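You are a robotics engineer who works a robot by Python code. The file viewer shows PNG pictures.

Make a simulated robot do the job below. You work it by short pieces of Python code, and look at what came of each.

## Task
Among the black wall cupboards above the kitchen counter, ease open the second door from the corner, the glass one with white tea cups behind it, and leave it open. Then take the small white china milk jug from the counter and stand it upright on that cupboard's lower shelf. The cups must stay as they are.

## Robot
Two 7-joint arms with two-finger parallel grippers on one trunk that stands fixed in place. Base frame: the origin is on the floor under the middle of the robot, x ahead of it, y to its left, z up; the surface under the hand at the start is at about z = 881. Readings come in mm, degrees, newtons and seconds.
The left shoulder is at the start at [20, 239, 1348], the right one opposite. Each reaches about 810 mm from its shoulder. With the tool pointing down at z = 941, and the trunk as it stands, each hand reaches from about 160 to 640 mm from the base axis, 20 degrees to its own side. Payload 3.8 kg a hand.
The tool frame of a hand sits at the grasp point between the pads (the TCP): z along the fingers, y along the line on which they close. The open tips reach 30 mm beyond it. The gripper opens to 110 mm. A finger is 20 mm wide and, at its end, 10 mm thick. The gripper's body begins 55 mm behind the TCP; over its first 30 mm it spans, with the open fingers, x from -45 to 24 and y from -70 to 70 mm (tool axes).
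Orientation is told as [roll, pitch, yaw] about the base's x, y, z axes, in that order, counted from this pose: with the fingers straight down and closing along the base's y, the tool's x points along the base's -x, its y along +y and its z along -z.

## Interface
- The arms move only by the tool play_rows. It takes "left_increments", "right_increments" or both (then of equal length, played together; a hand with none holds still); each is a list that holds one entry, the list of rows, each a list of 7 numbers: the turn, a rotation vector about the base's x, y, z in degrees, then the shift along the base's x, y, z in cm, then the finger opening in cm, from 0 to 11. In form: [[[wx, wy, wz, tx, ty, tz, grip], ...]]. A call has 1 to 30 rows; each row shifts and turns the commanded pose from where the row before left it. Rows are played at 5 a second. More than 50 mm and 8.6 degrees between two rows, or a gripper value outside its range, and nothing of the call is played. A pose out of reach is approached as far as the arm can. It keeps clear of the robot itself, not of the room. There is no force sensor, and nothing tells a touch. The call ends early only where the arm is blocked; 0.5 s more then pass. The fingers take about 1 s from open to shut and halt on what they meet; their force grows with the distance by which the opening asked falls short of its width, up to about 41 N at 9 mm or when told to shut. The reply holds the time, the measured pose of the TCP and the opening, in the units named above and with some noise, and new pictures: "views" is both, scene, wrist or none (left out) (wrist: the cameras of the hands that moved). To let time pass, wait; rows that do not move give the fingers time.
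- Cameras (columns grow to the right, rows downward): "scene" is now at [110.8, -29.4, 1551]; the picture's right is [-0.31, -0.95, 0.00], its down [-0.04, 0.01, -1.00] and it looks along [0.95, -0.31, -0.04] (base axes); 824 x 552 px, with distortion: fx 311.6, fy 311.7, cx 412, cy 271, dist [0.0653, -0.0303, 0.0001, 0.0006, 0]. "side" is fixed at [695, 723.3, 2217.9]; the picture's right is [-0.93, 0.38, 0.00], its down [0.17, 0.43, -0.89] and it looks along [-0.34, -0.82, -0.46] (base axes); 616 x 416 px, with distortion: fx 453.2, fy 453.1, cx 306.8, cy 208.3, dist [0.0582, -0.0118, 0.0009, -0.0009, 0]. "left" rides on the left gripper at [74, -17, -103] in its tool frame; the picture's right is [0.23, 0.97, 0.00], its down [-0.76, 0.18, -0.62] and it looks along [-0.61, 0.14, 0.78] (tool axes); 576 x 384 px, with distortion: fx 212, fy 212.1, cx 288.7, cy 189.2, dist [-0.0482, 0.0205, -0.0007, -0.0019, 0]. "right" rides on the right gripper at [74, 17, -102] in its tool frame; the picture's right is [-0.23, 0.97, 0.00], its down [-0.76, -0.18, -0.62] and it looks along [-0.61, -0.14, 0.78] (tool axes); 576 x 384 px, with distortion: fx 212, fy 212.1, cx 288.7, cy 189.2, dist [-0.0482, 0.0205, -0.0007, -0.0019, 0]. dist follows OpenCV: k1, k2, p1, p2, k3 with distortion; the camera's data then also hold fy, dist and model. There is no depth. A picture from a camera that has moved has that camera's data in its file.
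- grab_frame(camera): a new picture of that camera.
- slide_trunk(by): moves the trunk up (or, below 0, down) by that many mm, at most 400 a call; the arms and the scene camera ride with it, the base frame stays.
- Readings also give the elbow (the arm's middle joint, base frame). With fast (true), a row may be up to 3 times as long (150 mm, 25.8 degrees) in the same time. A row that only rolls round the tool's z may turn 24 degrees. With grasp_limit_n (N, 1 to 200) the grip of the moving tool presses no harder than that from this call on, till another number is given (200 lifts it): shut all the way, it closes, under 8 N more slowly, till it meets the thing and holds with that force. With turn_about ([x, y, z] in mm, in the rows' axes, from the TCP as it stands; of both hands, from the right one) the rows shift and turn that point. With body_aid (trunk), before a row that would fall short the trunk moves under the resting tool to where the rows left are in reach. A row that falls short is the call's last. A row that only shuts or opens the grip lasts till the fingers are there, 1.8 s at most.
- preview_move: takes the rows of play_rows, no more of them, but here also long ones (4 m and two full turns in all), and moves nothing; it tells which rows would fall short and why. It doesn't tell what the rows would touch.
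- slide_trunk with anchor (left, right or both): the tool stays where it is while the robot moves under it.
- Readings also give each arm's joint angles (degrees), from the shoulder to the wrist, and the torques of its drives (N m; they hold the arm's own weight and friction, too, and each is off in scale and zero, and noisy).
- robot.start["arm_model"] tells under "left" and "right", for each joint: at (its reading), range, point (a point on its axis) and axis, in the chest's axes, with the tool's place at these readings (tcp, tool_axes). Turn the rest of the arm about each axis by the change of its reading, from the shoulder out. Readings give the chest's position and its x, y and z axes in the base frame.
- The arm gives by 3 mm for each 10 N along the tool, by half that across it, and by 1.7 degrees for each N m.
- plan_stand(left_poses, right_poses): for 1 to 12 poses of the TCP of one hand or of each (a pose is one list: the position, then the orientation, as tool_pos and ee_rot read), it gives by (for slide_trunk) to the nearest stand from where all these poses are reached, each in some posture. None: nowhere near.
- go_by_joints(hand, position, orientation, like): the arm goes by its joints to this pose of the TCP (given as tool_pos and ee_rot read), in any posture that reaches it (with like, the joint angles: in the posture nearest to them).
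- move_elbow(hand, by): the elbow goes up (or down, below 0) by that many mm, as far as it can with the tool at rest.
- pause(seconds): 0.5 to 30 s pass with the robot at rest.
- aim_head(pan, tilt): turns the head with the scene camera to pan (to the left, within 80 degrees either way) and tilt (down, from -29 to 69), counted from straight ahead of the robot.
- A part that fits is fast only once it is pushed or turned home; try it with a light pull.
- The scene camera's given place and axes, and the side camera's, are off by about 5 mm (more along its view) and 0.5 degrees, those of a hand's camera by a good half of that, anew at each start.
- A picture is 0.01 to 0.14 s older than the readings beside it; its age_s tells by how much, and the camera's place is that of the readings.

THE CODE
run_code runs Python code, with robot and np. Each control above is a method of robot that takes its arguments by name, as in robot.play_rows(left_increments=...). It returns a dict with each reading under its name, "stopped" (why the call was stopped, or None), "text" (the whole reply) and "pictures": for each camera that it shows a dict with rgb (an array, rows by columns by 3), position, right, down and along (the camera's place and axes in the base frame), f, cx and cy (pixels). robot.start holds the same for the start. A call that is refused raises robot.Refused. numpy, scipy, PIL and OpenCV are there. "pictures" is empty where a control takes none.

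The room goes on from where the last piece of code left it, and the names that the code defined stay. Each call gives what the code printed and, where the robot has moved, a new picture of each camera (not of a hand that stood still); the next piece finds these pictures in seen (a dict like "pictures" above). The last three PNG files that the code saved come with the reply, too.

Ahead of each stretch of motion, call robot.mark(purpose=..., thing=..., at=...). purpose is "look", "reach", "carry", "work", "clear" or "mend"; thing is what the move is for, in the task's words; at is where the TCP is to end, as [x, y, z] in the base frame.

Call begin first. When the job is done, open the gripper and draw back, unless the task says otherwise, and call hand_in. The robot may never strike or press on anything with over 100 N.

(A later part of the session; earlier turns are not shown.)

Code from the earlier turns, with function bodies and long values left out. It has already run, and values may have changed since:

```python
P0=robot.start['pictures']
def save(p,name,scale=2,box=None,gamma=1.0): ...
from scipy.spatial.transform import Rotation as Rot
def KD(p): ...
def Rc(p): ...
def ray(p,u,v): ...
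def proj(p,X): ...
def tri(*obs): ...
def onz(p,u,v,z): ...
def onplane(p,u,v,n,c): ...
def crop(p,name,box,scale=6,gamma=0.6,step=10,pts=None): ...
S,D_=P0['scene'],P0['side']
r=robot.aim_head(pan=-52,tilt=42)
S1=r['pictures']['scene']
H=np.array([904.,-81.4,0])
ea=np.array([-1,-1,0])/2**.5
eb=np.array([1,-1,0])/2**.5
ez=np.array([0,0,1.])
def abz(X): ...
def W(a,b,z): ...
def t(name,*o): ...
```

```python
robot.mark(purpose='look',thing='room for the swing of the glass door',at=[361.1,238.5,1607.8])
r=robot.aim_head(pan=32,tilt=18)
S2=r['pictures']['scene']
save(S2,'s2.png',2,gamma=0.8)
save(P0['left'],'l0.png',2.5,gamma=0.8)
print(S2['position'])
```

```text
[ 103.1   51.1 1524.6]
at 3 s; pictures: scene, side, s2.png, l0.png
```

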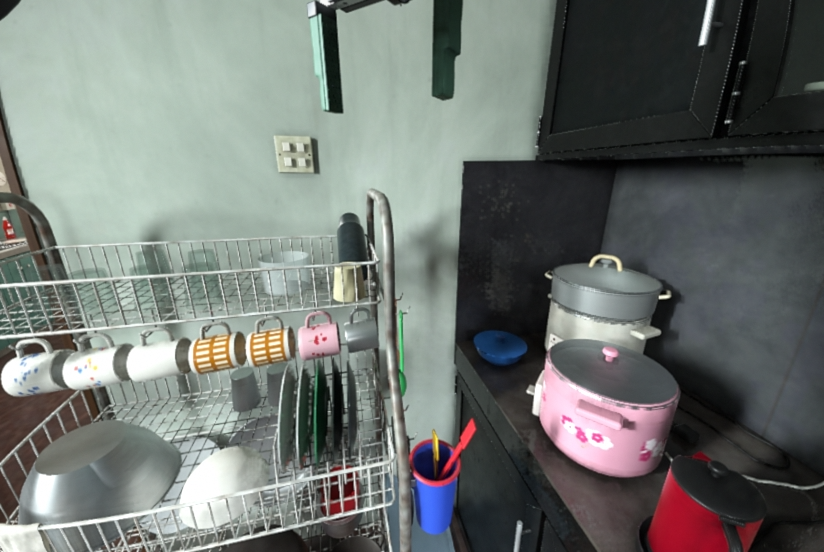

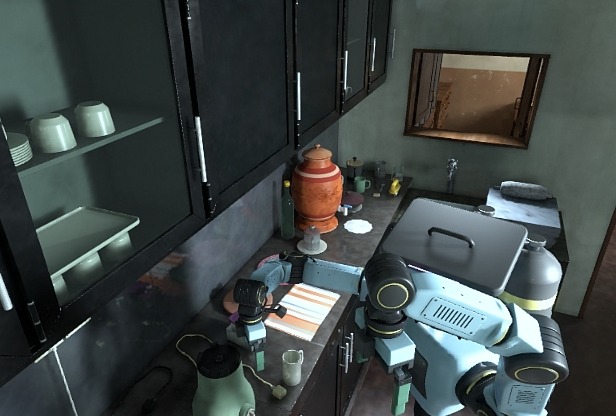

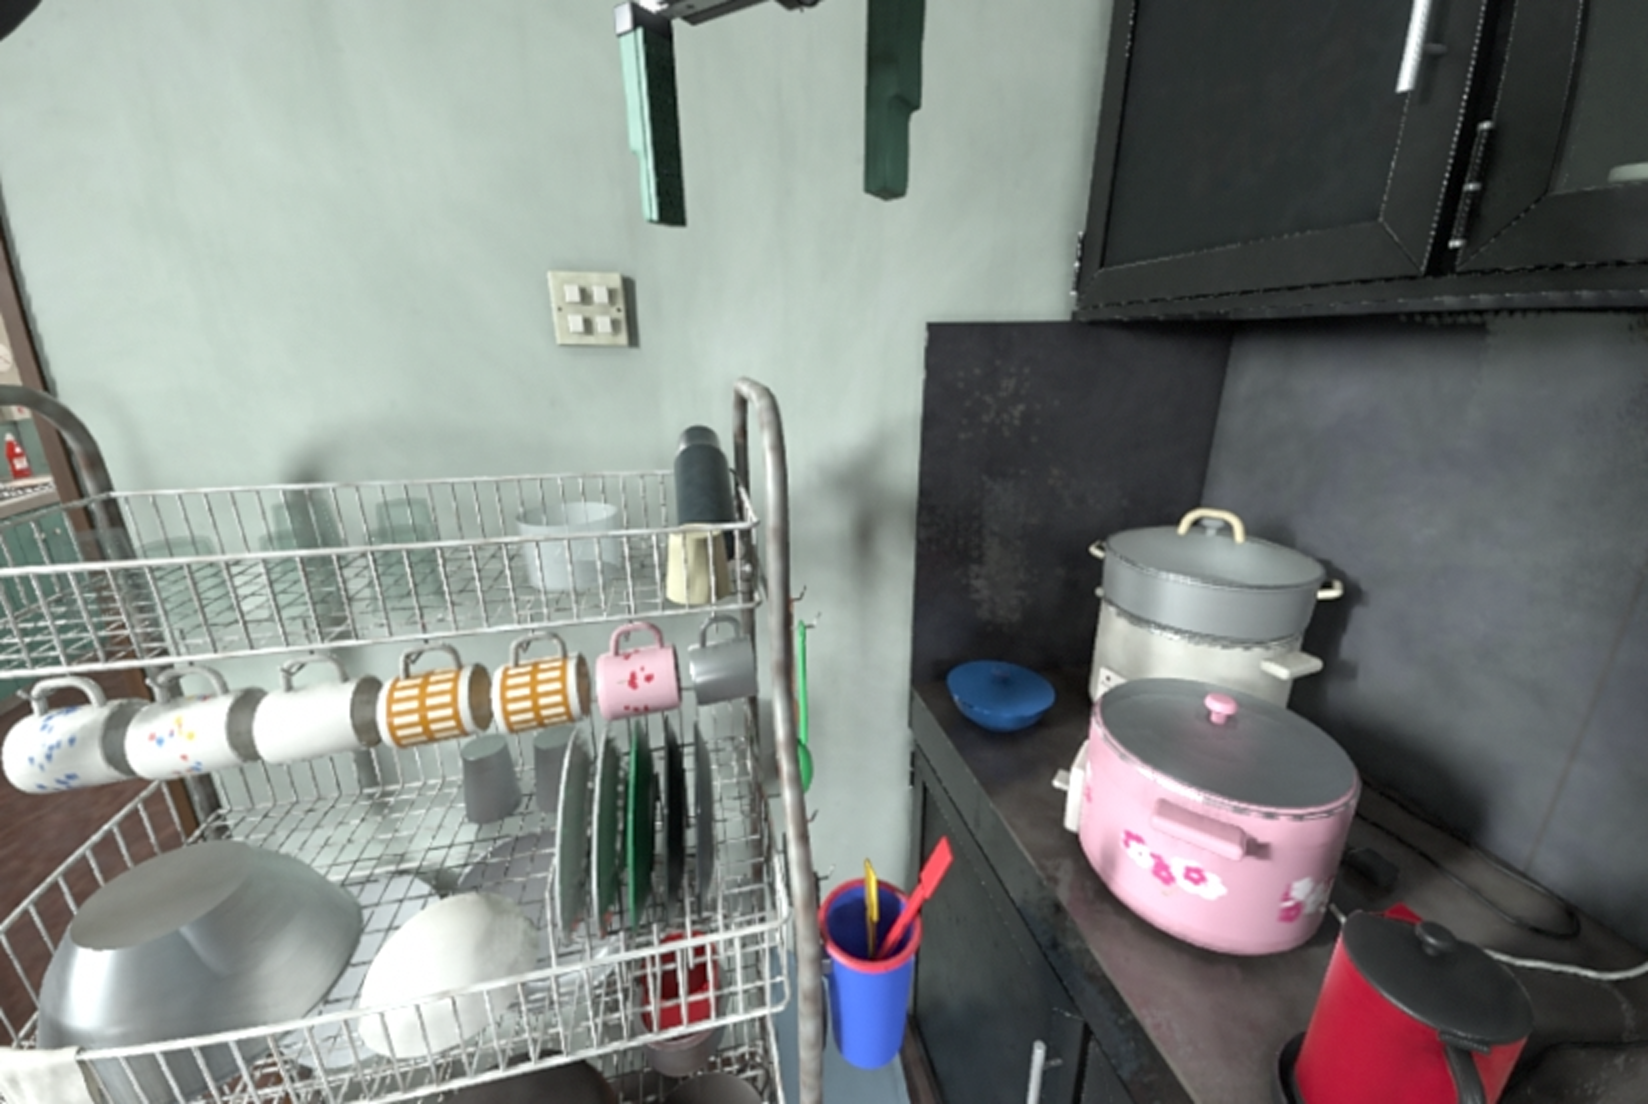

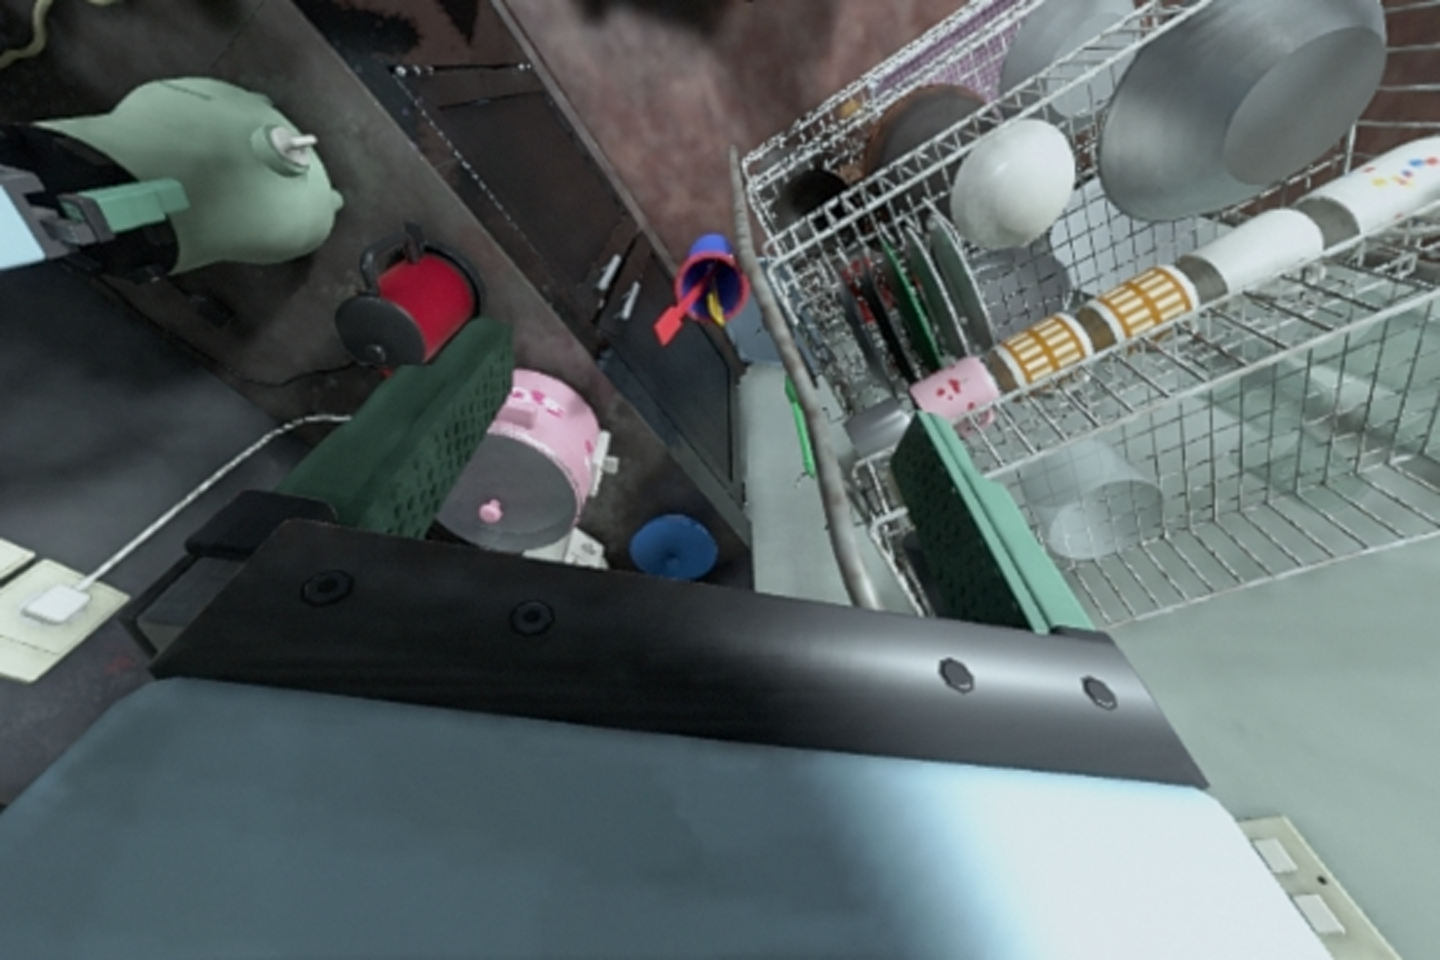

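```python
L0=P0['left']
t('pink mug',(S2,319,340),(L0,381,156))
t('white mug',(S2,152,360),(L0,502,100))
t('bowl',(S2,232,462),(L0,404,78))
t('blue cup',(S2,435,459),(L0,285,114))
t('switch',(S2,295,154),(L0,520,355))
t('rack corner top',(S2,377,260),(L0,351,208))
t('rack corner low',(S2,393,461),(L0,306,103))
t('pink knob',(S2,610,353),(L0,196,204))
for z in (1300,1350,1400,1450): print(z,onz(S2,378,190,z),onz(S2,0,196,z))
AM=robot.start['arm_model']
def fk(hand,q,chest=(0,0,1347.8)):
    m=AM[hand];R=np.eye(3);p=np.zeros(3);pts=[];axs=[]
    for i in range(7):
        P=np.array(m['point'][i]);ax=np.array(m['axis'][i]);ax=ax/np.linalg.norm(ax)
        pts.append(R@P+p+chest);axs.append(R@ax)
        Ri=Rot.from_rotvec(ax*np.radians(q[i]-m['at'][i])).as_matrix()
        p=p+R@(P-Ri@P);R=R@Ri
    return R@np.array(m['tcp'])+p+chest, R@np.array(m['tool_axes']).T, np.array(pts)
R0=np.diag([-1.,1,-1])
def Rrpy(rpy): return Rot.from_euler('xyz',rpy,degrees=True).as_matrix()@R0
def rpyR(R): return Rot.from_matrix(R@R0.T).as_euler('xyz',degrees=True)
print(fk('right',r['right_joint angles']))
print(fk('left',r['left_joint angles']))
```

```text
pink mug [ 529.4  566.1 1152.6] [-193.  -722.7 1152.6] [1.1, 1.1]
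white mug [ 304.9  797.1 1149.9] [ -197.5 -1044.8  1149.9] [2.7, 2.7]
bowl [332.8 619.  959.7] [ -91.3 -899.1  959.7] [1.9, 1.9]
blue cup [533.4 266.8 980.6] [  15.9 -508.2  980.6] [0.4, 0.4]
switch [ 759.7  882.  1568.2] [-579.2 -783.3 1568.2] [11.5, 11.5]
rack corner top [ 591.3  443.6 1346.2] [-150.1 -592.3 1346.2] [2.2, 2.2]
rack corner low [476.4 325.6 995.5] [  14.6 -590.2  995.5] [0.7, 0.7]
pink knob [ 904.3    1.5 1109.9] [ -58.8  -58.4 1109.9] [0.8, 0.8]
1300 [3006.4 2315.8 1300. ] [ 587.6 4401.4 1300. ]
1350 [2360.1 1811.7 1350. ] [ 479.8 3432.9 1350. ]
1400 [1713.7 1307.5 1400. ] [ 371.9 2464.5 1400. ]
1450 [1067.4  803.3 1450. ] [ 264. 1496. 1450.]
(array([ 465.8, -239.2, 1275.9]), array([[-1.,  0.,  0.],
       [ 0.,  1., -0.],
       [-0., -0., -1.]]), array([[  20. , -169.8, 1347.8],
       [  20. , -238.8, 1347.8],
       [  89.6, -306. , 1350.1],
       [ 271. , -442.6, 1365.4],
       [ 349. , -390. , 1398.6],
       [ 465.6, -238.9, 1465.9],
       [ 465.7, -239. , 1410.9]]))
(array([ 360.7,  239.4, 1606.7]), array([[-1., -0., -0.],
       [-0.,  1., -0.],
       [ 0., -0., -1.]]), array([[  20. ,  169.8, 1347.8],
       [  20. ,  238.8, 1347.8],
       [  41.4,  268.3, 1437.4],
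       [ 116.1,  321.4, 1645.8],
       [ 190.1,  305.8, 1710.6],
       [ 360.9,  239.6, 1796.7],
       [ 360.8,  239.5, 1741.7]]))
at 3 s; pictures: none, as the robot has not moved
```

```python
from scipy.spatial.transform import Slerp
def Rhp(h,p,roll=0):
    # heading h, elevation p of the fingers; camera below
    return Rot.from_euler('z',h,degrees=True).as_matrix()@Rot.from_euler('y',-(90+p),degrees=True).as_matrix()@R0@Rot.from_euler('z',roll,degrees=True).as_matrix()
def rows_of(p0,Rm0,poses):
    out=[];p=np.array(p0,float);R=Rm0
    for (q,Rq,g) in poses:
        w=Rot.from_matrix(Rq@R.T).as_rotvec(degrees=True)
        out.append([*map(float,w),*map(float,(np.array(q)-p)/10),float(g)/10]);p=np.array(q,float);R=Rq
    return out
BAR=W(512,-27,0)
def bar(phi,z=1788):
    v=Rot.from_euler('z',-phi,degrees=True).apply(BAR-H);return H+v+ez*z
def doorpose(phi,h,p,z=1788,back=10):
    R=Rhp(h,p);return bar(phi,z)-back*R[:,2],R
cur=r
def curpose(hand,s=None):
    s=s or cur;return np.array(s[hand+'_tool_pos']),Rrpy(s[hand+'_ee_rot'])
def prev(hs,p,dz=126,phis=(0,10,20,30,40,45,50,55,60,65,70,73,76)):
    ps=[]
    R=Rhp(hs(0),p(0)); 
    ps.append((np.array([400,-270,1420.])-ez*dz/2,Rhp(-15,-30),60))
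    ps.append((bar(0)-R[:,2]*100-ez*dz,R,50))
    for ph in phis:
        q,R=doorpose(ph,hs(ph),p(ph));ps.append((q-ez*dz,R,10))
    rr=rows_of(*curpose('right'),ps)
    lp=[(np.array([300,330,1400.]),R0,110),(np.array([220,360,1200.]),R0,110)]
    lp+= [lp[-1]]*(len(ps)-len(lp))
    ll=rows_of(*curpose('left'),lp)
    o=robot.preview_move(right_increments=[rr],left_increments=[ll])
    return o
o=prev(lambda ph:-25,lambda ph:20)
print(o)
```

```text
{'stopped': None, 'text': "left hand would fall short: row 2, 3, 4, 5, 6, 7, 8, 9, 10, 11, 12, 13, 14, 15 (row 2: joint 4 at its end (1 is at the shoulder); short by 22.0 mm and 0.0 degrees; the last pose is in reach with the trunk moved by -50.0 mm; with body_aid the robot looks for a place from which the rows are in reach)\nright hand would fall short: row 12, 13, 14, 15 (row 12: the arm would meet the robot's body; short by 8.0 mm and 0.0 degrees; no clear posture reaches the last pose from here; with body_aid the robot looks for a place from which the rows are in reach)", 'left hand would fall short': 'row 2, 3, 4, 5, 6, 7, 8, 9, 10, 11, 12, 13, 14, 15 (row 2: joint 4 at its end (1 is at the shoulder); short by 22.0 mm and 0.0 degrees; the last pose is in reach with the trunk moved by -50.0 mm; with body_aid the robot looks for a place from which the rows are in reach)', 'right hand would fall short': "row 12, 13, 14, 15 (row 12: the arm would meet the robot's body; short by 8.0 mm and 0.0 degrees; no clear posture reaches the last pose from here; with body_aid the robot looks for a place from which the rows are in reach)", 'pictures': {}}
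at 3 s; pictures: scene, side
```

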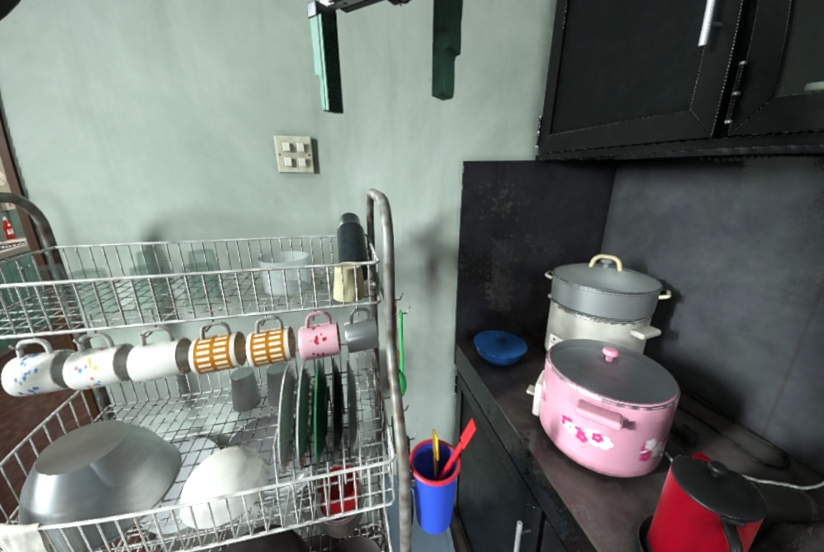

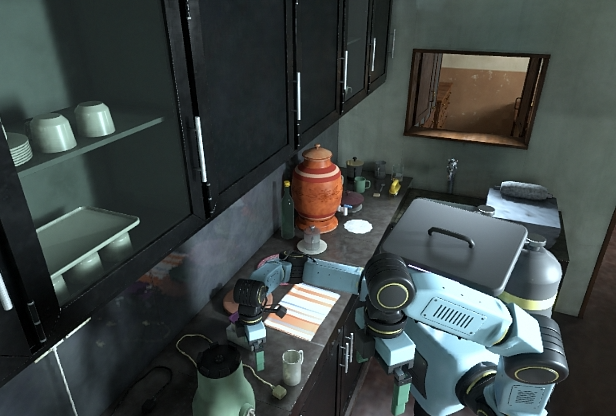

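```python
phis=(0,10,20,30,40,45,50,55,60,63,66,69,72,75)
def prev(hs,p,dz=126,z=1788,back=10,roll=0):
    ps=[]
    R=Rhp(hs(0),p(0),roll); 
    ps.append((np.array([400,-270,1420.])-ez*dz/2,Rhp(-15,-30,roll/2),60))
    ps.append((bar(0,z)-R[:,2]*100-ez*dz,R,50))
    for ph in phis:
        R=Rhp(hs(ph),p(ph),roll);q=bar(ph,z)-back*R[:,2];ps.append((q-ez*dz,R,10))
    rr=rows_of(*curpose('right'),ps)
    lp=[(np.array([300,380,1400.]),R0,110),(np.array([240,420,1150.]),R0,110)]
    lp+= [lp[-1]]*(len(ps)-len(lp))
    ll=rows_of(*curpose('left'),lp)
    o=robot.preview_move(right_increments=[rr],left_increments=[ll])
    return o
import re
for dz in (126,60,0):
  for p in (0,10,20,30):
    for psi in (85,100):
        o=prev(lambda ph:min(-25+ph*0.4,-45-ph+psi) ,lambda ph:p,dz=dz)
        s=o.get('right hand would fall short','ok')
        m=re.search(r'\(row (\d+): ([^;]*);([^;]*)',s)
        print(dz,p,psi,(phis[int(m.group(1))-3],m.group(2),m.group(3)) if m else s, '| L' ,o.get('left hand would fall short','ok')[:20])
```

```text
126 0 85 (40, "the arm would meet the robot's body", ' short by 37.0 mm and 2.0 degrees') | L ok
126 0 100 (40, "the arm would meet the robot's body", ' short by 37.0 mm and 2.0 degrees') | L ok
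126 10 85 (40, "the arm would meet the robot's body", ' short by 34.0 mm and 2.0 degrees') | L ok
126 10 100 (40, "the arm would meet the robot's body", ' short by 34.0 mm and 2.0 degrees') | L ok
126 20 85 (45, "the arm would meet the robot's body", ' short by 44.0 mm and 2.0 degrees') | L ok
126 20 100 (45, "the arm would meet the robot's body", ' short by 44.0 mm and 2.0 degrees') | L ok
126 30 85 (75, 'joint 4 at its end (1 is at the shoulder)', ' short by 260.0 mm and 56.0 degrees') | L ok
126 30 100 (75, 'joint 4 at its end (1 is at the shoulder)', ' short by 260.0 mm and 56.0 degrees') | L ok
60 0 85 (60, "the arm would meet the robot's body", ' short by 21.0 mm and 2.0 degrees') | L ok
60 0 100 (63, "the arm would meet the robot's body", ' short by 9.0 mm and 1.0 degrees') | L ok
60 10 85 (45, "the arm would meet the robot's body", ' short by 11.0 mm and 1.0 degrees') | L ok
60 10 100 (45, "the arm would meet the robot's body", ' short by 11.0 mm and 1.0 degrees') | L ok
60 20 85 (40, "the arm would meet the robot's body", ' short by 26.0 mm and 1.0 degrees') | L ok
60 20 100 (40, "the arm would meet the robot's body", ' short by 26.0 mm and 1.0 degrees') | L ok
60 30 85 (75, 'joint 1, 5 at its end (1 is at the shoulder)', ' short by 24.0 mm and 5.0 degrees') | L ok
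60 30 100 (75, 'joint 1, 5 at its end (1 is at the shoulder)', ' short by 24.0 mm and 5.0 degrees') | L ok
0 0 85 (60, "the arm would meet the robot's body", ' short by 45.0 mm and 5.0 degrees') | L ok
0 0 100 (60, "the arm would meet the robot's body", ' short by 8.0 mm and 0.0 degrees') | L ok
0 10 85 (60, "the arm would meet the robot's body", ' short by 37.0 mm and 4.0 degrees') | L ok
0 10 100 (63, "the arm would meet the robot's body", ' short by 24.0 mm and 3.0 degrees') | L ok
0 20 85 (60, "the arm would meet the robot's body", ' short by 20.0 mm and 2.0 degrees') | L ok
0 20 100 (66, "the arm would meet the robot's body", ' short by 28.0 mm and 3.0 degrees') | L ok
0 30 85 (55, "the arm would meet the robot's body", ' short by 22.0 mm and 2.0 degrees') | L ok
0 30 100 (69, "the arm would meet the robot's body", ' short by 22.0 mm and 2.0 degrees') | L ok
at 3 s; pictures: scene, side
```

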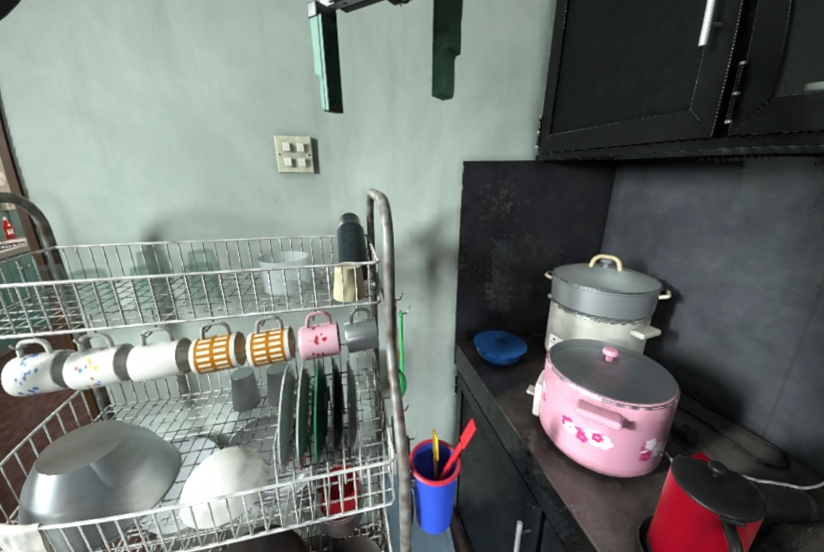

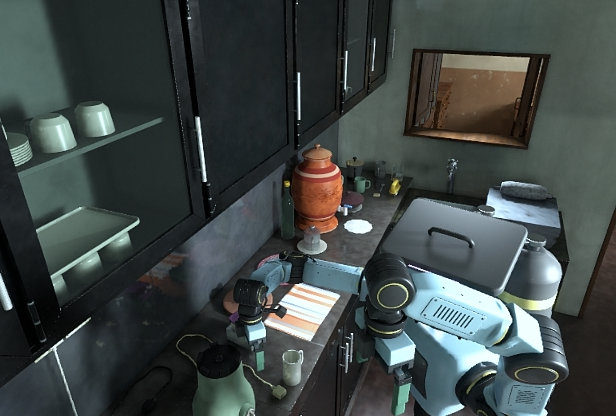

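```python
def interp(pa,pb,s):
    R=Rot.from_rotvec(s*Rot.from_matrix(pb[1]@pa[1].T).as_rotvec()).as_matrix()@pa[1]
    return (pa[0]+s*(pb[0]-pa[0]),R,pa[2]+s*(pb[2]-pa[2]))
def pv(rp,lp,s=None):
    kw={}
    n=max(len(rp or []),len(lp or []))
    if rp: kw['right_increments']=[rows_of(*curpose('right',s),rp+[rp[-1]]*(n-len(rp)))]
    if lp: kw['left_increments']=[rows_of(*curpose('left',s),lp+[lp[-1]]*(n-len(lp)))]
    return robot.preview_move(**kw)['text']
def dp(phi,h,p,back,g,z=1795):
    R=Rhp(h,p);return (bar(phi,z)-back*R[:,2],R,g)
for pr,pl in ((10,10),(15,15),(20,20)):
  for hl in (-55,-70):
    rp=[dp(0,-35,pr,110,50),dp(0,-35,pr,8,50),dp(10,-35,pr,8,0),dp(20,-35,pr,8,0),dp(32,-35,pr,8,0),dp(32,-35,pr,60,40),
        (np.array([320,-330,1600.]),Rhp(-50,0),60),(np.array([330,-340,1300.]),Rhp(-80,-22),100)]
    wait=(np.array([350,110,1740.]),Rhp(hl,pl),50)
    lp=[wait]*7+[dp(32,hl,pl,90,50),dp(32,hl,pl,8,50)]+[dp(ph,hl,pl,8,0) for ph in (45,55,65,75,80,85)]+[dp(85,hl,pl,70,30),(np.array([330,380,1600.]),Rhp(-40,-10),30)]
    print(pr,hl,pv(rp,lp))
```

```text
10 -55 left hand would fall short: row 13, 14, 15, 16, 17 (row 13: joint 7 at its end (1 is at the shoulder); short by 63.0 mm and 0.0 degrees; another posture of the arm reaches the last pose; with body_aid the robot looks for a place from which the rows are in reach)
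right hand would fall short: row 7, 8, 9, 10 (row 7: joint 1, 6 at its end (1 is at the shoulder); short by 64.0 mm and 4.0 degrees; another posture of the arm reaches the last pose; with body_aid the robot looks for a place from which the rows are in reach)
10 -70 left hand would fall short: row 12, 13, 14, 15, 16, 17 (row 12: joint 7 at its end (1 is at the shoulder); short by 88.0 mm and 0.0 degrees; another posture of the arm reaches the last pose; with body_aid the robot looks for a place from which the rows are in reach)
right hand would fall short: row 7, 8, 9, 10 (row 7: joint 1, 6 at its end (1 is at the shoulder); short by 64.0 mm and 4.0 degrees; another posture of the arm reaches the last pose; with body_aid the robot looks for a place from which the rows are in reach)
15 -55 left hand would fall short: row 17 (row 17: joint 1, 5 at its end (1 is at the shoulder); short by 187.0 mm and 22.0 degrees; another posture of the arm reaches the last pose; with body_aid the robot looks for a place from which the rows are in reach)
right hand would fall short: row 7, 8, 9, 10 (row 7: joint 1, 6 at its end (1 is at the shoulder); short by 65.0 mm and 6.0 degrees; another posture of the arm reaches the last pose; with body_aid the robot looks for a place from which the rows are in reach)
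15 -70 left hand would fall short: row 12, 13, 14, 15, 16, 17 (row 12: joint 7 at its end (1 is at the shoulder); short by 75.0 mm and 0.0 degrees; another posture of the arm reaches the last pose; with body_aid the robot looks for a place from which the rows are in reach)
right hand would fall short: row 7, 8, 9, 10 (row 7: joint 1, 6 at its end (1 is at the shoulder); short by 65.0 mm and 6.0 degrees; another posture of the arm reaches the last pose; with body_aid the robot looks for a place from which the rows are in reach)
20 -55 left hand would fall short: row 8, 17 (row 8: the arm would meet the other arm; short by 7.0 mm and 0.0 degrees; another posture of the arm reaches the last pose; with body_aid the robot looks for a place from which the rows are in reach)
right hand would fall short: row 7, 8, 9, 10 (row 7: the arm would meet the robot's body; short by 206.0 mm and 20.0 degrees; another posture of the arm reaches the last pose; with body_aid the robot looks for a place from which the rows are in reach)
20 -70 left hand would fall short: row 12, 13, 14, 15, 16, 17 (row 12: joint 7 at its end (1 is at the shoulder); short by 63.0 mm and 0.0 degrees; another posture of the arm reaches the last pose; with body_aid the robot looks for a place from which the rows are in reach)
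right hand would fall short: row 7, 8, 9, 10, 11, 12, 13, 14, 15, 16, 17 (row 7: the arm would meet the robot's body; short by 206.0 mm and 20.0 degrees; another posture of the arm reaches the last pose; with body_aid the robot looks for a place from which the rows are in reach)
at 3 s; pictures: scene, side
```

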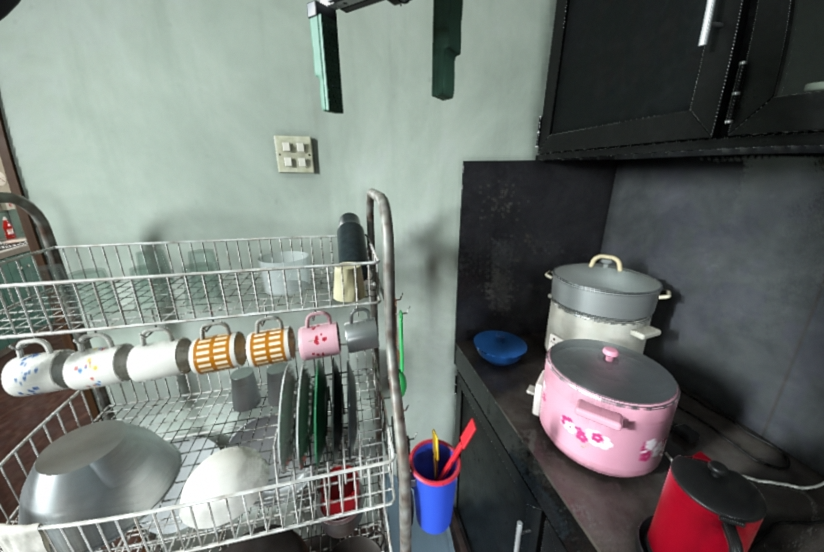

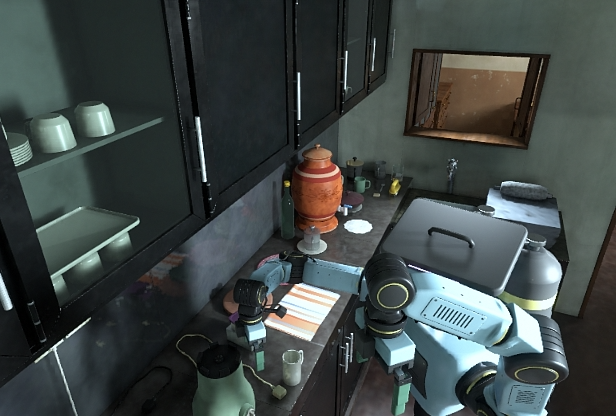

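```python
from scipy.optimize import least_squares
def fkj(hand,q,chest):
    m=AM[hand];R=np.eye(3);p=np.zeros(3);pts=[];axs=[]
    for i in range(7):
        P=PT[hand][i];ax=AX[hand][i]
        pts.append(R@P+p+chest);axs.append(R@ax)
        th=np.radians(q[i]-m['at'][i]);K=np.array([[0,-ax[2],ax[1]],[ax[2],0,-ax[0]],[-ax[1],ax[0],0]])
        Ri=np.eye(3)+np.sin(th)*K+(1-np.cos(th))*K@K
        p=p+R@(P-Ri@P);R=R@Ri
    return R@np.array(m['tcp'])+p+chest, R@np.array(m['tool_axes']).T, np.array(pts),np.array(axs)
PT={h:np.array(AM[h]['point']) for h in AM};AX={h:np.array(AM[h]['axis'])/np.linalg.norm(AM[h]['axis'],axis=1)[:,None] for h in AM}
LIM=np.array(AM['left']['range'])
def ik(hand,p,R,q0,dz=0,wl=0.0,it=60):
    q=np.array(q0,float);ch=np.array([0,0,1347.8+dz]);mid=LIM.mean(1);half=(LIM[:,1]-LIM[:,0])/2
    for k in range(it):
        P,Rq,pts,axs=fkj(hand,q,ch)
        e=np.r_[(p-P)/300,Rot.from_matrix(R@Rq.T).as_rotvec()]
        J=np.vstack([np.cross(axs,P-pts).T/300,axs.T])
        Jp=J.T@np.linalg.inv(J@J.T+1e-4*np.eye(6))
        x=(q-mid)/half
        g=-wl*x**5/half*100
        dq=np.degrees(Jp@e)+(np.eye(7)-Jp@J)@g*(k<it-4)
        dq*=min(1,15/max(1e-9,np.abs(dq).max()))
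        q=np.clip(q+dq,LIM[:,0],LIM[:,1])
        if wl==0 and np.linalg.norm(e)<1e-4:break
    P,Rq,pts,axs=fkj(hand,q,ch)
    return q,np.linalg.norm(p-P)+np.degrees(Rot.from_matrix(R@Rq.T).magnitude()),pts
def sim(hand,poses,s=None,dz=0,wl=0.5,n=8,show=True,q0=None,p0=None):
    s=s or cur
    q=np.array(s[hand+'_joint angles'] if q0 is None else q0);last=(*curpose(hand,s),0) if p0 is None else p0
    for P in poses:
        worst=0
        for k in range(1,n+1):
            a=interp(last,P,k/n);q,e,pts=ik(hand,a[0],a[1],q,dz,wl,it=12);worst=max(worst,e)
        last=P
        if show: print(np.round(P[0]),'q',np.round(q),'err %.0f'%worst,'el',np.round(pts[3]),'wr',np.round(pts[5]))
    return q
def allsol(hand,p,R,dz=0,N=40):
    rng=np.random.default_rng(0);out=[]
    for i in range(N):
        q,e,pts=ik(hand,p,R,rng.uniform(LIM[:,0]*.8,LIM[:,1]*.8),dz,wl=3,it=50)
        if e<1 and not any(np.abs(q-o[0]).max()<15 for o in out): out.append((q,pts))
    for q,pts in out: print('   ',np.round(q),'el',np.round(pts[3]),'margin',np.round(np.minimum(q-LIM[:,0],LIM[:,1]-q).min()))
JUG=np.array([284.3,-426.,950])
for roll in (0,180):
    print('roll',roll)
    print(' R handle');R=Rhp(-35,15,roll);allsol('right',bar(0,1795),R)
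    print(' R handle32');allsol('right',bar(32,1795),R)
    print(' jug');allsol('right',JUG,Rhp(-112,-22,roll))
    print(' place');allsol('right',W(455,95,1645),Rhp(-40,-22,roll),dz=126)
    print(' L 32');allsol('left',bar(32,1795),Rhp(-60,15,roll))
    print(' L 85');allsol('left',bar(85,1795),Rhp(-55,15,roll))
```

```text
9.   43. -125.   94. -117.  113.    0.] el [ 251. -439. 1242.] margin 2.0
 place
    [ 104.   40.  -66.   61. -153.   82. -133.] el [ 275. -424. 1550.] margin 11.0
    [115. -17.  88.  61. -97. -42. -11.] el [ 306. -171. 1609.] margin 6.0
    [ 87.   8.  11.  62. -34. -79.   8.] el [ 340. -287. 1484.] margin 31.0
    [ 116.   42.  -90.   61. -138.   76. -124.] el [ 254. -431. 1589.] margin 26.0
    [  86.   15.   -2.   61.  158.   83. -164.] el [ 333. -321. 1481.] margin 6.0
    [-46. 143.  53.  62.  64. -64.  66.] el [ 229. -414. 1649.] margin 4.0
    [ 121.   41. -100.   62.   47.  -73.   59.] el [ 247. -430. 1604.] margin 42.0
    [ 88.  25. -20.  62.  -6. -86.  26.] el [ 318. -365. 1491.] margin 29.0
    [ 140.   -5.  144.   62.   -5.   22. -147.] el [ 245. -227. 1706.] margin 3.0
    [ 94.  34. -42.  62.  11. -85.  37.] el [ 297. -401. 1516.] margin 30.0
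    [101.  38. -59.  62.  23. -83.  45.] el [ 280. -419. 1541.] margin 32.0
    [109. -16.  75.  62.  94.  49. 169.] el [ 319. -175. 1582.] margin 3.0
    [-57. 139.  76.  62.  50. -72.  60.] el [ 243. -428. 1612.] margin 8.0
    [110.  41. -78.  62.  35. -79.  52.] el [ 263. -429. 1570.] margin 36.0
    [ 132.  -13.  124.   61. -141.  -26.    5.] el [ 268. -193. 1677.] margin 10.0
 L 32
    [ 118.   -8.  -41.   67. -125.   44. -149.] el [ 291.  177. 1514.] margin 15.0
    [ 126.   -0.  -59.   67. -115.   33. -139.] el [ 270.  213. 1552.] margin 23.0
    [ 157.    2. -112.   67.  159.   -0.   -2.] el [ 157.  225. 1641.] margin 5.0
    [113. -14. -30.  67.  48. -50.  24.] el [ 295.  149. 1494.] margin 9.0
    [ 157.    3. -111.   67.  -54.    1. -150.] el [ 159.  226. 1640.] margin 13.0
    [ 158.    2. -113.   67.   63.    1.   95.] el [ 154.  224. 1642.] margin 12.0
    [125.  -1. -56.  67.  64. -35.  40.] el [ 275.  208. 1546.] margin 22.0
    [ 157.    2. -112.   67. -145.   -0.  -57.] el [ 156.  224. 1641.] margin 13.0
    [138.   4. -79.  67.  76. -21.  51.] el [ 233.  234. 1591.] margin 27.0
    [ 158.    2. -114.   67. -107.   -1.  -95.] el [ 153.  223. 1643.] margin 12.0
 L 85
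    [142.  -3. 108.  45. -30. -92. -62.] el [ 228.  250. 1595.] margin 20.0
    [-36. 142.  65.  45.  10.  49. 126.] el [ 190.  415. 1560.] margin 5.0
    [112.  22.  -8.  45. -95.  72. 155.] el [ 288.  356. 1487.] margin 17.0
    [ 148.   36. -128.   45. -156.  -50.  -60.] el [ 180.  408. 1573.] margin 8.0
    [124.  37. -62.  45. 137. -53. -33.] el [ 237.  414. 1512.] margin 27.0
    [-29. 146.  44.  45.  33.  51. 117.] el [ 175.  401. 1582.] margin 1.0
    [ 146.   37. -121.   45.   17.   49.  123.] el [ 185.  412. 1566.] margin 24.0
    [112.  15.  11.  45.  67. -80. -27.] el [ 297.  325. 1492.] margin 35.0
    [-49. 141. 100.  45. 154. -50. -40.] el [ 220.  420. 1527.] margin 6.0
    [115.  29. -28.  45. 105. -64. -26.] el [ 271.  385. 1491.] margin 43.0
    [ 140.   39. -103.   45.   -2.   48.  131.] el [ 199.  419. 1548.] margin 30.0
    [-49. 141.  98.  45. -24.  50. 140.] el [ 218.  420. 1529.] margin 6.0
    [ 112.   15.    9.   45. -111.   79.  153.] el [ 296.  329. 1491.] margin 19.0
    [138.  -4.  98.  45. 160.  94. 122.] el [ 241.  246. 1584.] margin 4.0
roll 180
 R handle
    [ 107.   26.  -24.   72.   -8.  -74. -163.] el [ 294. -368. 1461.] margin 9.0
    [105.  -1.  17.  72. -36. -63. 168.] el [ 323. -243. 1461.] margin 4.0
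    [ 130.   42.  -74.   72. -160.   72.   44.] el [ 214. -433. 1519.] margin 4.0
    [ -39.  137.   86.   72.   29.  -68. -127.] el [ 183. -436. 1546.] margin 10.0
    [ 127.   41.  -70.   72.   18.  -72. -138.] el [ 221. -431. 1514.] margin 34.0
    [104.   6.   7.  72. 150.  67.  -5.] el [ 324. -274. 1454.] margin 14.0
    [ -18.  145.   45.   72.   46.  -56. -109.] el [ 125. -408. 1604.] margin 2.0
    [ -20.  143.   51.   72. -136.   58.   68.] el [ 132. -414. 1596.] margin 4.0
    [124. -22.  63.  72. -62. -40. 143.] el [ 269. -140. 1530.] margin 1.0
    [113. -15.  42.  72. -51. -51. 154.] el [ 302. -175. 1493.] margin 8.0
    [ 114.   35.  -44.   72.    5.  -75. -151.] el [ 263. -406. 1481.] margin 21.0
    [107.  -5.  23.  72. 139.  60. -16.] el [ 321. -223. 1467.] margin 18.0
 R handle32
    [ 139.   19.  -74.   87. -159.  110.   53.] el [ 219. -319. 1590.] margin 5.0
    [ 112.   -2.  -29.   87.  -31. -107. -166.] el [ 309. -211. 1492.] margin 6.0
    [ 135.   18.  -68.   87.   15. -112. -132.] el [ 236. -312. 1577.] margin 3.0
    [ 126.   13.  -54.   87.   -1. -113. -143.] el [ 270. -288. 1548.] margin 2.0
    [107. -14. -16.  87. 134.  99.   3.] el [ 309. -155. 1467.] margin 9.0
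 jug
    [  1.  -1.   5.  94. 111. 108.  92.] el [  52. -238. 1026.] margin 7.0
    [  8. -23.  30.  94. -91. -83. -92.] el [  85. -127. 1051.] margin 0.0
    [   1.   -6.   10.   94.  -75. -102.  -90.] el [  56. -210. 1027.] margin 13.0
    [  4. -15.  21.  94.  96.  92.  88.] el [  69. -163. 1037.] margin 8.0
    [  70.   42. -126.   94.   64. -112.    0.] el [ 253. -438. 1243.] margin 3.0
 place
    [ 134.  -11.  128.   62. -148.  -24. -170.] el [ 263. -198. 1684.] margin 2.0
    [  86.   11.    4.   62.  -28.  -82. -168.] el [ 337. -305. 1481.] margin 4.0
    [ -43.  145.   46.   61. -112.   61.   67.] el [ 225. -406. 1660.] margin 2.0
    [ 104.   40.  -66.   61. -152.   82.   48.] el [ 274. -424. 1551.] margin 12.0
    [ -55.  140.   71.   62.   53.  -70. -119.] el [ 240. -427. 1619.] margin 7.0
    [ 105.   40.  -67.   62.   29.  -81. -132.] el [ 273. -425. 1553.] margin 34.0
    [ 91.  -4.  34.  62. 127.  70.  -2.] el [ 342. -233. 1506.] margin 19.0
    [ 86.  12.   3.  61. 154.  82.  13.] el [ 336. -310. 1481.] margin 10.0
    [ 98. -12.  53.  62. -68. -60. 172.] el [ 335. -197. 1538.] margin 0.0
    [  97.   36.  -50.   62.   17.  -84. -139.] el [ 289. -411. 1527.] margin 31.0
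    [140.  -5. 143.  62.  -3.  22.  32.] el [ 246. -226. 1705.] margin 4.0
    [  91.   31.  -33.   62.    5.  -86. -147.] el [ 305. -389. 1505.] margin 25.0
    [100. -13.  57.  62. 108.  58.  -9.] el [ 332. -191. 1547.] margin 10.0
    [ -54.  140.   69.   61. -126.   70.   62.] el [ 239. -426. 1622.] margin 7.0
 L 32
    [ 117.   -9.  -39.   67. -126.   45.   30.] el [ 292.  172. 1510.] margin 14.0
    [ 117.   -9.  -39.   67.   54.  -45. -150.] el [ 292.  172. 1510.] margin 14.0
    [ 134.    3.  -73.   67.   72.  -25. -132.] el [ 246.  229. 1579.] margin 26.0
    [ 157.    3. -111.   67.  127.   -1. -150.] el [ 159.  226. 1640.] margin 13.0
    [ 156.    3. -110.   67.  -70.    1.   45.] el [ 160.  226. 1639.] margin 14.0
    [ 157.    2. -112.   67.  -31.    0.    8.] el [ 158.  225. 1641.] margin 13.0
    [ 157.    2. -112.   67.    4.    0.  -27.] el [ 157.  225. 1641.] margin 13.0
    [ 157.    2. -113.   67. -130.   -1.  108.] el [ 155.  224. 1642.] margin 13.0
    [ 157.    3. -111.   67.  -53.    1.   29.] el [ 159.  226. 1640.] margin 13.0
 L 85
    [ 114.    9.   25.   45. -127.   85.  -30.] el [ 298.  302. 1501.] margin 30.0
    [113.  26. -18.  45. -84.  68. -25.] el [ 280.  372. 1488.] margin 43.0
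    [-33. 144.  56.  45.  20.  50. -59.] el [ 183.  410. 1570.] margin 3.0
    [119.  35. -47.  45. -57.  58. -29.] el [ 252.  404. 1501.] margin 43.0
    [ 140.   39. -105.   45.   -0.   48.  -50.] el [ 198.  418. 1550.] margin 30.0
    [-46. 141.  93.  45. -18.  49. -43.] el [ 213.  420. 1534.] margin 6.0
    [115.   7.  30.  45.  48. -87. 148.] el [ 298.  294. 1505.] margin 24.0
    [-48. 141.  98.  45. 156. -50. 140.] el [ 218.  420. 1529.] margin 6.0
    [ 148.   36. -127.   45. -157.  -50.  120.] el [ 181.  408. 1572.] margin 7.0
    [144.  -2. 115.  45. 143.  91. -65.] el [ 219.  254. 1602.] margin 21.0
    [-40. 141.  76.  45.  -2.  48. -49.] el [ 199.  419. 1549.] margin 6.0
    [ 112.   20.   -2.   45. -100.   75.  -26.] el [ 291.  347. 1488.] margin 40.0
    [ -29.  146.   45.   45. -148.  -51.  117.] el [ 175.  402. 1581.] margin 1.0
    [112.  16.   8.  45.  70. -79. 153.] el [ 296.  330. 1490.] margin 19.0
    [117.  33. -39.  45. 115. -60. 152.] el [ 260.  397. 1496.] margin 20.0
at 3 s; pictures: none, as the robot has not moved
```

```python
def best(hand,p,R,dz=0,N=24):
    rng=np.random.default_rng(0);out={}
    for i in range(N):
        q,e,pts=ik(hand,p,R,rng.uniform(LIM[:,0]*.7,LIM[:,1]*.7),dz,wl=3,it=45)
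        if e<1 and q[1]<100:
            m=np.minimum(q-LIM[:,0],LIM[:,1]-q).min();k=q[5]>0
            if k not in out or m>out[k][0]: out[k]=(m,q,pts)
    for k,(m,q,pts) in sorted(out.items()): print('   ',np.round(q),'el',np.round(pts[3]),'wr',np.round(pts[5]),'margin',round(m))
for dz in (0,126):
    print('dz',dz)
    print(' R handle');R=Rhp(-30,15);best('right',bar(0,1795),R,dz)
    print(' R handle28');best('right',bar(28,1795),R,dz)
    print(' jug');best('right',JUG,Rhp(-110,-24),dz)
    print(' jug pre');R=Rhp(-110,-24);best('right',JUG-R[:,2]*90,R,dz)
    print(' place');best('right',W(455,95,1645),Rhp(-40,-24),dz)
    for roll in (0,180):
        print(' L 28',roll);best('left',bar(28,1795),Rhp(-60,15,roll),dz)
        print(' L 85',roll);best('left',bar(85,1795),Rhp(-55,15,roll),dz)
```

```text
dz 0
 R handle
    [127.  43. -69.  73.  22. -69.  41.] el [ 216. -440. 1509.] wr [ 364. -333. 1746.] margin 43
    [ 140.   45.  -91.   73. -149.   64. -129.] el [ 181. -446. 1538.] wr [ 364. -333. 1746.] margin 15
 R handle28
    [105. -12.  -9.  92. -41. -96.  -2.] el [ 315. -165. 1459.] wr [ 248. -113. 1746.] margin 11
    [ 141.   27.  -77.   91. -152.  103. -124.] el [ 203. -362. 1585.] wr [ 248. -113. 1746.] margin 12
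 jug
    [  -1.   -0.    4.   97.  -67. -107.   91.] el [  45. -240. 1025.] wr [ 344. -263. 1027.] margin 8
    [  2. -12.  17.  97. 101.  94. -93.] el [  57. -178. 1032.] wr [ 344. -263. 1027.] margin 11
 jug pre
    [   5.  -16.    6.   97.  -84. -105.   86.] el [  76. -152. 1041.] wr [ 372. -186. 1064.] margin 7
    [  5. -16.   6.  97.  96. 105. -94.] el [  75. -155. 1040.] wr [ 372. -186. 1064.] margin 7
 place
 L 28 0
    [141.  -2. -85.  58.  83. -17.  48.] el [ 222.  196. 1597.] wr [ 315.  -46. 1746.] margin 21
    [ 135.   -3.  -74.   58. -105.   23. -136.] el [ 241.  191. 1580.] wr [ 315.  -46. 1746.] margin 20
 L 85 0
    [115.  30. -30.  45. 107. -63. -26.] el [ 269.  387. 1492.] wr [ 424.  419. 1746.] margin 43
    [ 144.   38. -115.   45.   11.   49.  125.] el [ 189.  415. 1561.] wr [ 424.  419. 1746.] margin 26
 L 28 180
    [ 134.   -4.  -72.   58.   74.  -24. -137.] el [ 243.  190. 1577.] wr [ 315.  -46. 1746.] margin 19
    [139.  -3. -81.  58. -99.  19.  47.] el [ 228.  195. 1592.] wr [ 315.  -46. 1746.] margin 20
 L 85 180
    [119.   2.  45.  45.  33. -92. 143.] el [ 292.  273. 1520.] wr [ 424.  419. 1746.] margin 23
    [126.  38. -66.  45. -39.  53. -35.] el [ 234.  415. 1515.] wr [ 424.  419. 1746.] margin 43
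dz 126
 R handle
    [129.  59. -90.  99.  20. -71.  65.] el [ 169. -500. 1593.] wr [ 364. -333. 1746.] margin 41
    [ 124.   59.  -85.   99. -162.   72. -118.] el [ 176. -500. 1584.] wr [ 364. -333. 1746.] margin 2
 R handle28
    [ 83. -11. -16. 117. -46. -99.  -4.] el [ 336. -167. 1465.] wr [ 248. -113. 1746.] margin 12
    [  89.    4.  -27.  117.  148.  110. -169.] el [ 343. -247. 1496.] wr [ 248. -113. 1746.] margin 3
 jug
    [   4.    5.   -3.   66.  -54. -100.  117.] el [  73. -265. 1156.] wr [ 344. -263. 1027.] margin 15
    [  7. -10.  22.  66. 101.  85. -70.] el [  85. -193. 1160.] wr [ 344. -263. 1027.] margin 13
 jug pre
    [   7.   -4.   -4.   70.  -63. -107.  113.] el [  90. -214. 1159.] wr [ 372. -186. 1064.] margin 8
    [  8. -15.  13.  70. 100.  96. -71.] el [  92. -162. 1168.] wr [ 372. -186. 1064.] margin 8
 place
    [118.  41. -93.  59.  46. -76.  55.] el [ 254. -426. 1596.] wr [ 516. -359. 1722.] margin 39
    [ 118.   41.  -94.   59. -134.   76. -125.] el [ 253. -426. 1598.] wr [ 517. -359. 1722.] margin 30
 L 28 0
    [122.   5. -77.  87.  29. -29.  86.] el [ 290.  237. 1653.] wr [ 315.  -46. 1746.] margin 28
    [ 108.   -1.  -59.   87. -146.   38. -120.] el [ 321.  208. 1588.] wr [ 315.  -46. 1746.] margin 18
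 L 85 0
    [ 84.  32.  -9.  78.  95. -63. -18.] el [ 296.  408. 1476.] wr [ 424.  419. 1746.] margin 52
    [129.  57. -98.  78.  -2.  32. 121.] el [ 177.  495. 1595.] wr [ 424.  419. 1746.] margin 41
 L 28 180
    [134.   6. -92.  87.  18. -24. -68.] el [ 253.  242. 1698.] wr [ 315.  -46. 1746.] margin 29
    [ 103.   -4.  -52.   87. -146.   41.   51.] el [ 327.  191. 1564.] wr [ 315.  -46. 1746.] margin 18
 L 85 180
    [ 88.   7.  24.  78.  63. -90. 157.] el [ 339.  292. 1489.] wr [ 424.  419. 1746.] margin 15
    [ 98.  52. -47.  78. -51.  42. -29.] el [ 233.  478. 1524.] wr [ 424.  419. 1746.] margin 66
at 3 s; pictures: none, as the robot has not moved
```

```python
def sh(ps,dz): return [(p-ez*dz,R,g) for p,R,g in ps]
def P(x,y,z,h,p,g=50,roll=0): return (np.array([x,y,z],float),Rhp(h,p,roll),g)
def dp(phi,h,p,back,g,z=1790,roll=0):
    R=Rhp(h,p,roll);return (bar(phi,z)-back*R[:,2],R,g)
lpark=[(np.array([300,380,1500.]),R0,110)]
def jugpose(back,g,h=-97,p=-30,z=950,up=0):
    R=Rhp(h,p);f=np.array([np.cos(np.radians(h)),np.sin(np.radians(h)),0]);return (np.array([284.3,-426,z+up])-f*8-R[:,2]*back,R,g)
for dz in (0,126):
  for hr,pr in ((-20,5),(-20,15),(-30,10)):
    rp=[dp(0,hr,pr,110,40),dp(0,hr,pr,13,40),dp(13,hr,pr,13,0),dp(26,hr,pr,13,0),dp(26,hr,pr-8,60,35),
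        P(350,-310,1690,-20,-20),P(360,-390,1520,-45,-40),P(320,-370,1250,-85,-40),jugpose(90,100),jugpose(0,100)]
    print(dz,hr,pr,pv(sh(rp,dz),lpark)[:400])
    if hr==-20 and pr==5: sim('right',sh(rp,dz))
```

```text
0 -20 5 left hand would fall short: row 1, 2, 3, 4, 5, 6, 7, 8, 9, 10 (row 1: joint 1, 6 at its end (1 is at the shoulder); short by 38.0 mm and 0.0 degrees; another posture of the arm reaches the last pose; with body_aid the robot looks for a place from which the rows are in reach)
[ 420. -387. 1780.] q [ 135.   51.  -65.   90. -137.   87. -142.] err 0 el [ 171. -471. 1515.] wr [ 242. -322. 1764.]
[ 511. -420. 1789.] q [ 132.   45.  -69.   71. -138.   71. -147.] err 0 el [ 197. -446. 1522.] wr [ 333. -355. 1772.]
[ 443. -325. 1789.] q [ 138.   43.  -72.   87. -138.   87. -136.] err 0 el [ 185. -436. 1544.] wr [ 265. -261. 1772.]
[ 399. -218. 1789.] q [ 144.   32.  -75.   91. -136.   99. -126.] err 0 el [ 184. -384. 1586.] wr [ 221. -153. 1772.]
[ 355. -202. 1793.] q [ 151.   28.  -74.   87. -125.  107. -126.] err 0 el [ 159. -366. 1611.] wr [ 177. -137. 1803.]
[ 350. -310. 1690.] q [ 147.   49.  -74.  102. -109.  112. -125.] err 0 el [ 142. -461. 1548.] wr [ 182. -249. 1755.]
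[ 360. -390. 1520.] q [ 154.   61. -106.  116.  -99.  115.  -99.] err 2 el [ 106. -507. 1507.] wr [ 257. -287. 1642.]
[ 320. -370. 1250.] q [ 134.   51. -135.  136.  -96.  112.  -24.] err 3 el [ 191. -476. 1487.] wr [ 307. -225. 1372.]
[ 295. -341.  995.] q [  89.   27. -142.  112. -105.  102.   10.] err 0 el [ 314. -371. 1318.] wr [ 315. -177. 1090.]
[ 285. -418.  950.] q [  84.   37. -147.  107. -118.   96.    5.] err 0 el [ 284. -419. 1294.] wr [ 305. -255. 1045.]
0 -20 15 left hand would fall short: row 1, 2, 3, 4, 5, 6, 7, 8, 9, 10 (row 1: joint 1, 6 at its end (1 is at the shoulder); short by 37.0 mm and 0.0 degrees; another posture of the arm reaches the last pose; with body_aid the robot looks for a place from which the rows are in reach)
0 -30 10 left hand would fall short: row 1, 2, 3, 4, 5, 6, 7, 8, 9, 10 (row 1: joint 1, 6 at its end (1 is at the shoulder); short by 37.0 mm and 0.0 degrees; another posture of the arm reaches the last pose; with body_aid the robot looks for a place from which the rows are in reach)
126 -20 5 left hand would fall short: row 1, 2, 3, 4, 5, 6, 7, 8, 9, 10 (row 1: joint 1, 6 at its end (1 is at the shoulder); short by 38.0 mm and 0.0 degrees; another posture of the arm reaches the last pose; with body_aid the robot looks for a place from which the rows are in reach)
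[ 420. -387. 1654.] q [ 120.   66.  -63.  117. -140.   87. -128.] err 0 el [ 148. -523. 1437.] wr [ 242. -322. 1638.]
[ 511. -420. 1663.] q [ 117.   61.  -68.   99. -145.   73. -132.] err 0 el [ 177. -506. 1441.] wr [ 333. -355. 1646.]
[ 443. -325. 1663.] q [ 124.   55.  -69.  114. -144.   92. -123.] err 0 el [ 185. -489. 1470.] wr [ 265. -261. 1646.]
[ 399. -218. 1663.] q [ 132.   41.  -73.  118. -141.  109. -112.] err 0 el [ 211. -428. 1529.] wr [ 221. -153. 1646.]
[ 355. -202. 1667.] q [ 140.   38.  -73.  116. -125.  115. -108.] err 0 el [ 187. -413. 1563.] wr [ 177. -137. 1677.]
[ 350. -310. 1564.] q [ 136.   61.  -74.  128. -109.  110. -109.] err 0 el [ 139. -507. 1484.] wr [ 182. -249. 1629.]
[ 360. -390. 1394.] q [ 129.   72.  -94.  135. -110.  115.  -88.] err 2 el [ 119. -537. 1426.] wr [ 257. -287. 1516.]
[ 320. -370. 1124.] q [ 105.   52. -130.  132. -115.  112.  -14.] err 7 el [ 233. -479. 1385.] wr [ 307. -225. 1246.]
[ 295. -341.  869.] q [  65.   25. -133.   88. -119.  100.    3.] err 0 el [ 285. -356. 1202.] wr [ 315. -177.  964.]
[ 285. -418.  824.] q [  60.   31. -135.   79. -126.   90.   -1.] err 0 el [ 258. -385. 1184.] wr [ 305. -255.  919.]
126 -20 15 left hand would fall short: row 1, 2, 3, 4, 5, 6, 7, 8, 9, 10 (row 1: joint 1, 6 at its end (1 is at the shoulder); short by 37.0 mm and 0.0 degrees; another posture of the arm reaches the last pose; with body_aid the robot looks for a place from which the rows are in reach)
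126 -30 10 left hand would fall short: row 1, 2, 3, 4, 5, 6, 7, 8, 9, 10 (row 1: joint 1, 6 at its end (1 is at the shoulder); short by 37.0 mm and 0.0 degrees; another posture of the arm reaches the last pose; with body_aid the robot looks for a place from which the rows are in reach)
right hand would fall short: row 5 (row 5: the arm would meet the robot's body; short by 4.0 mm and 1.0 degrees; another pos
at 3 s; pictures: scene, side
```

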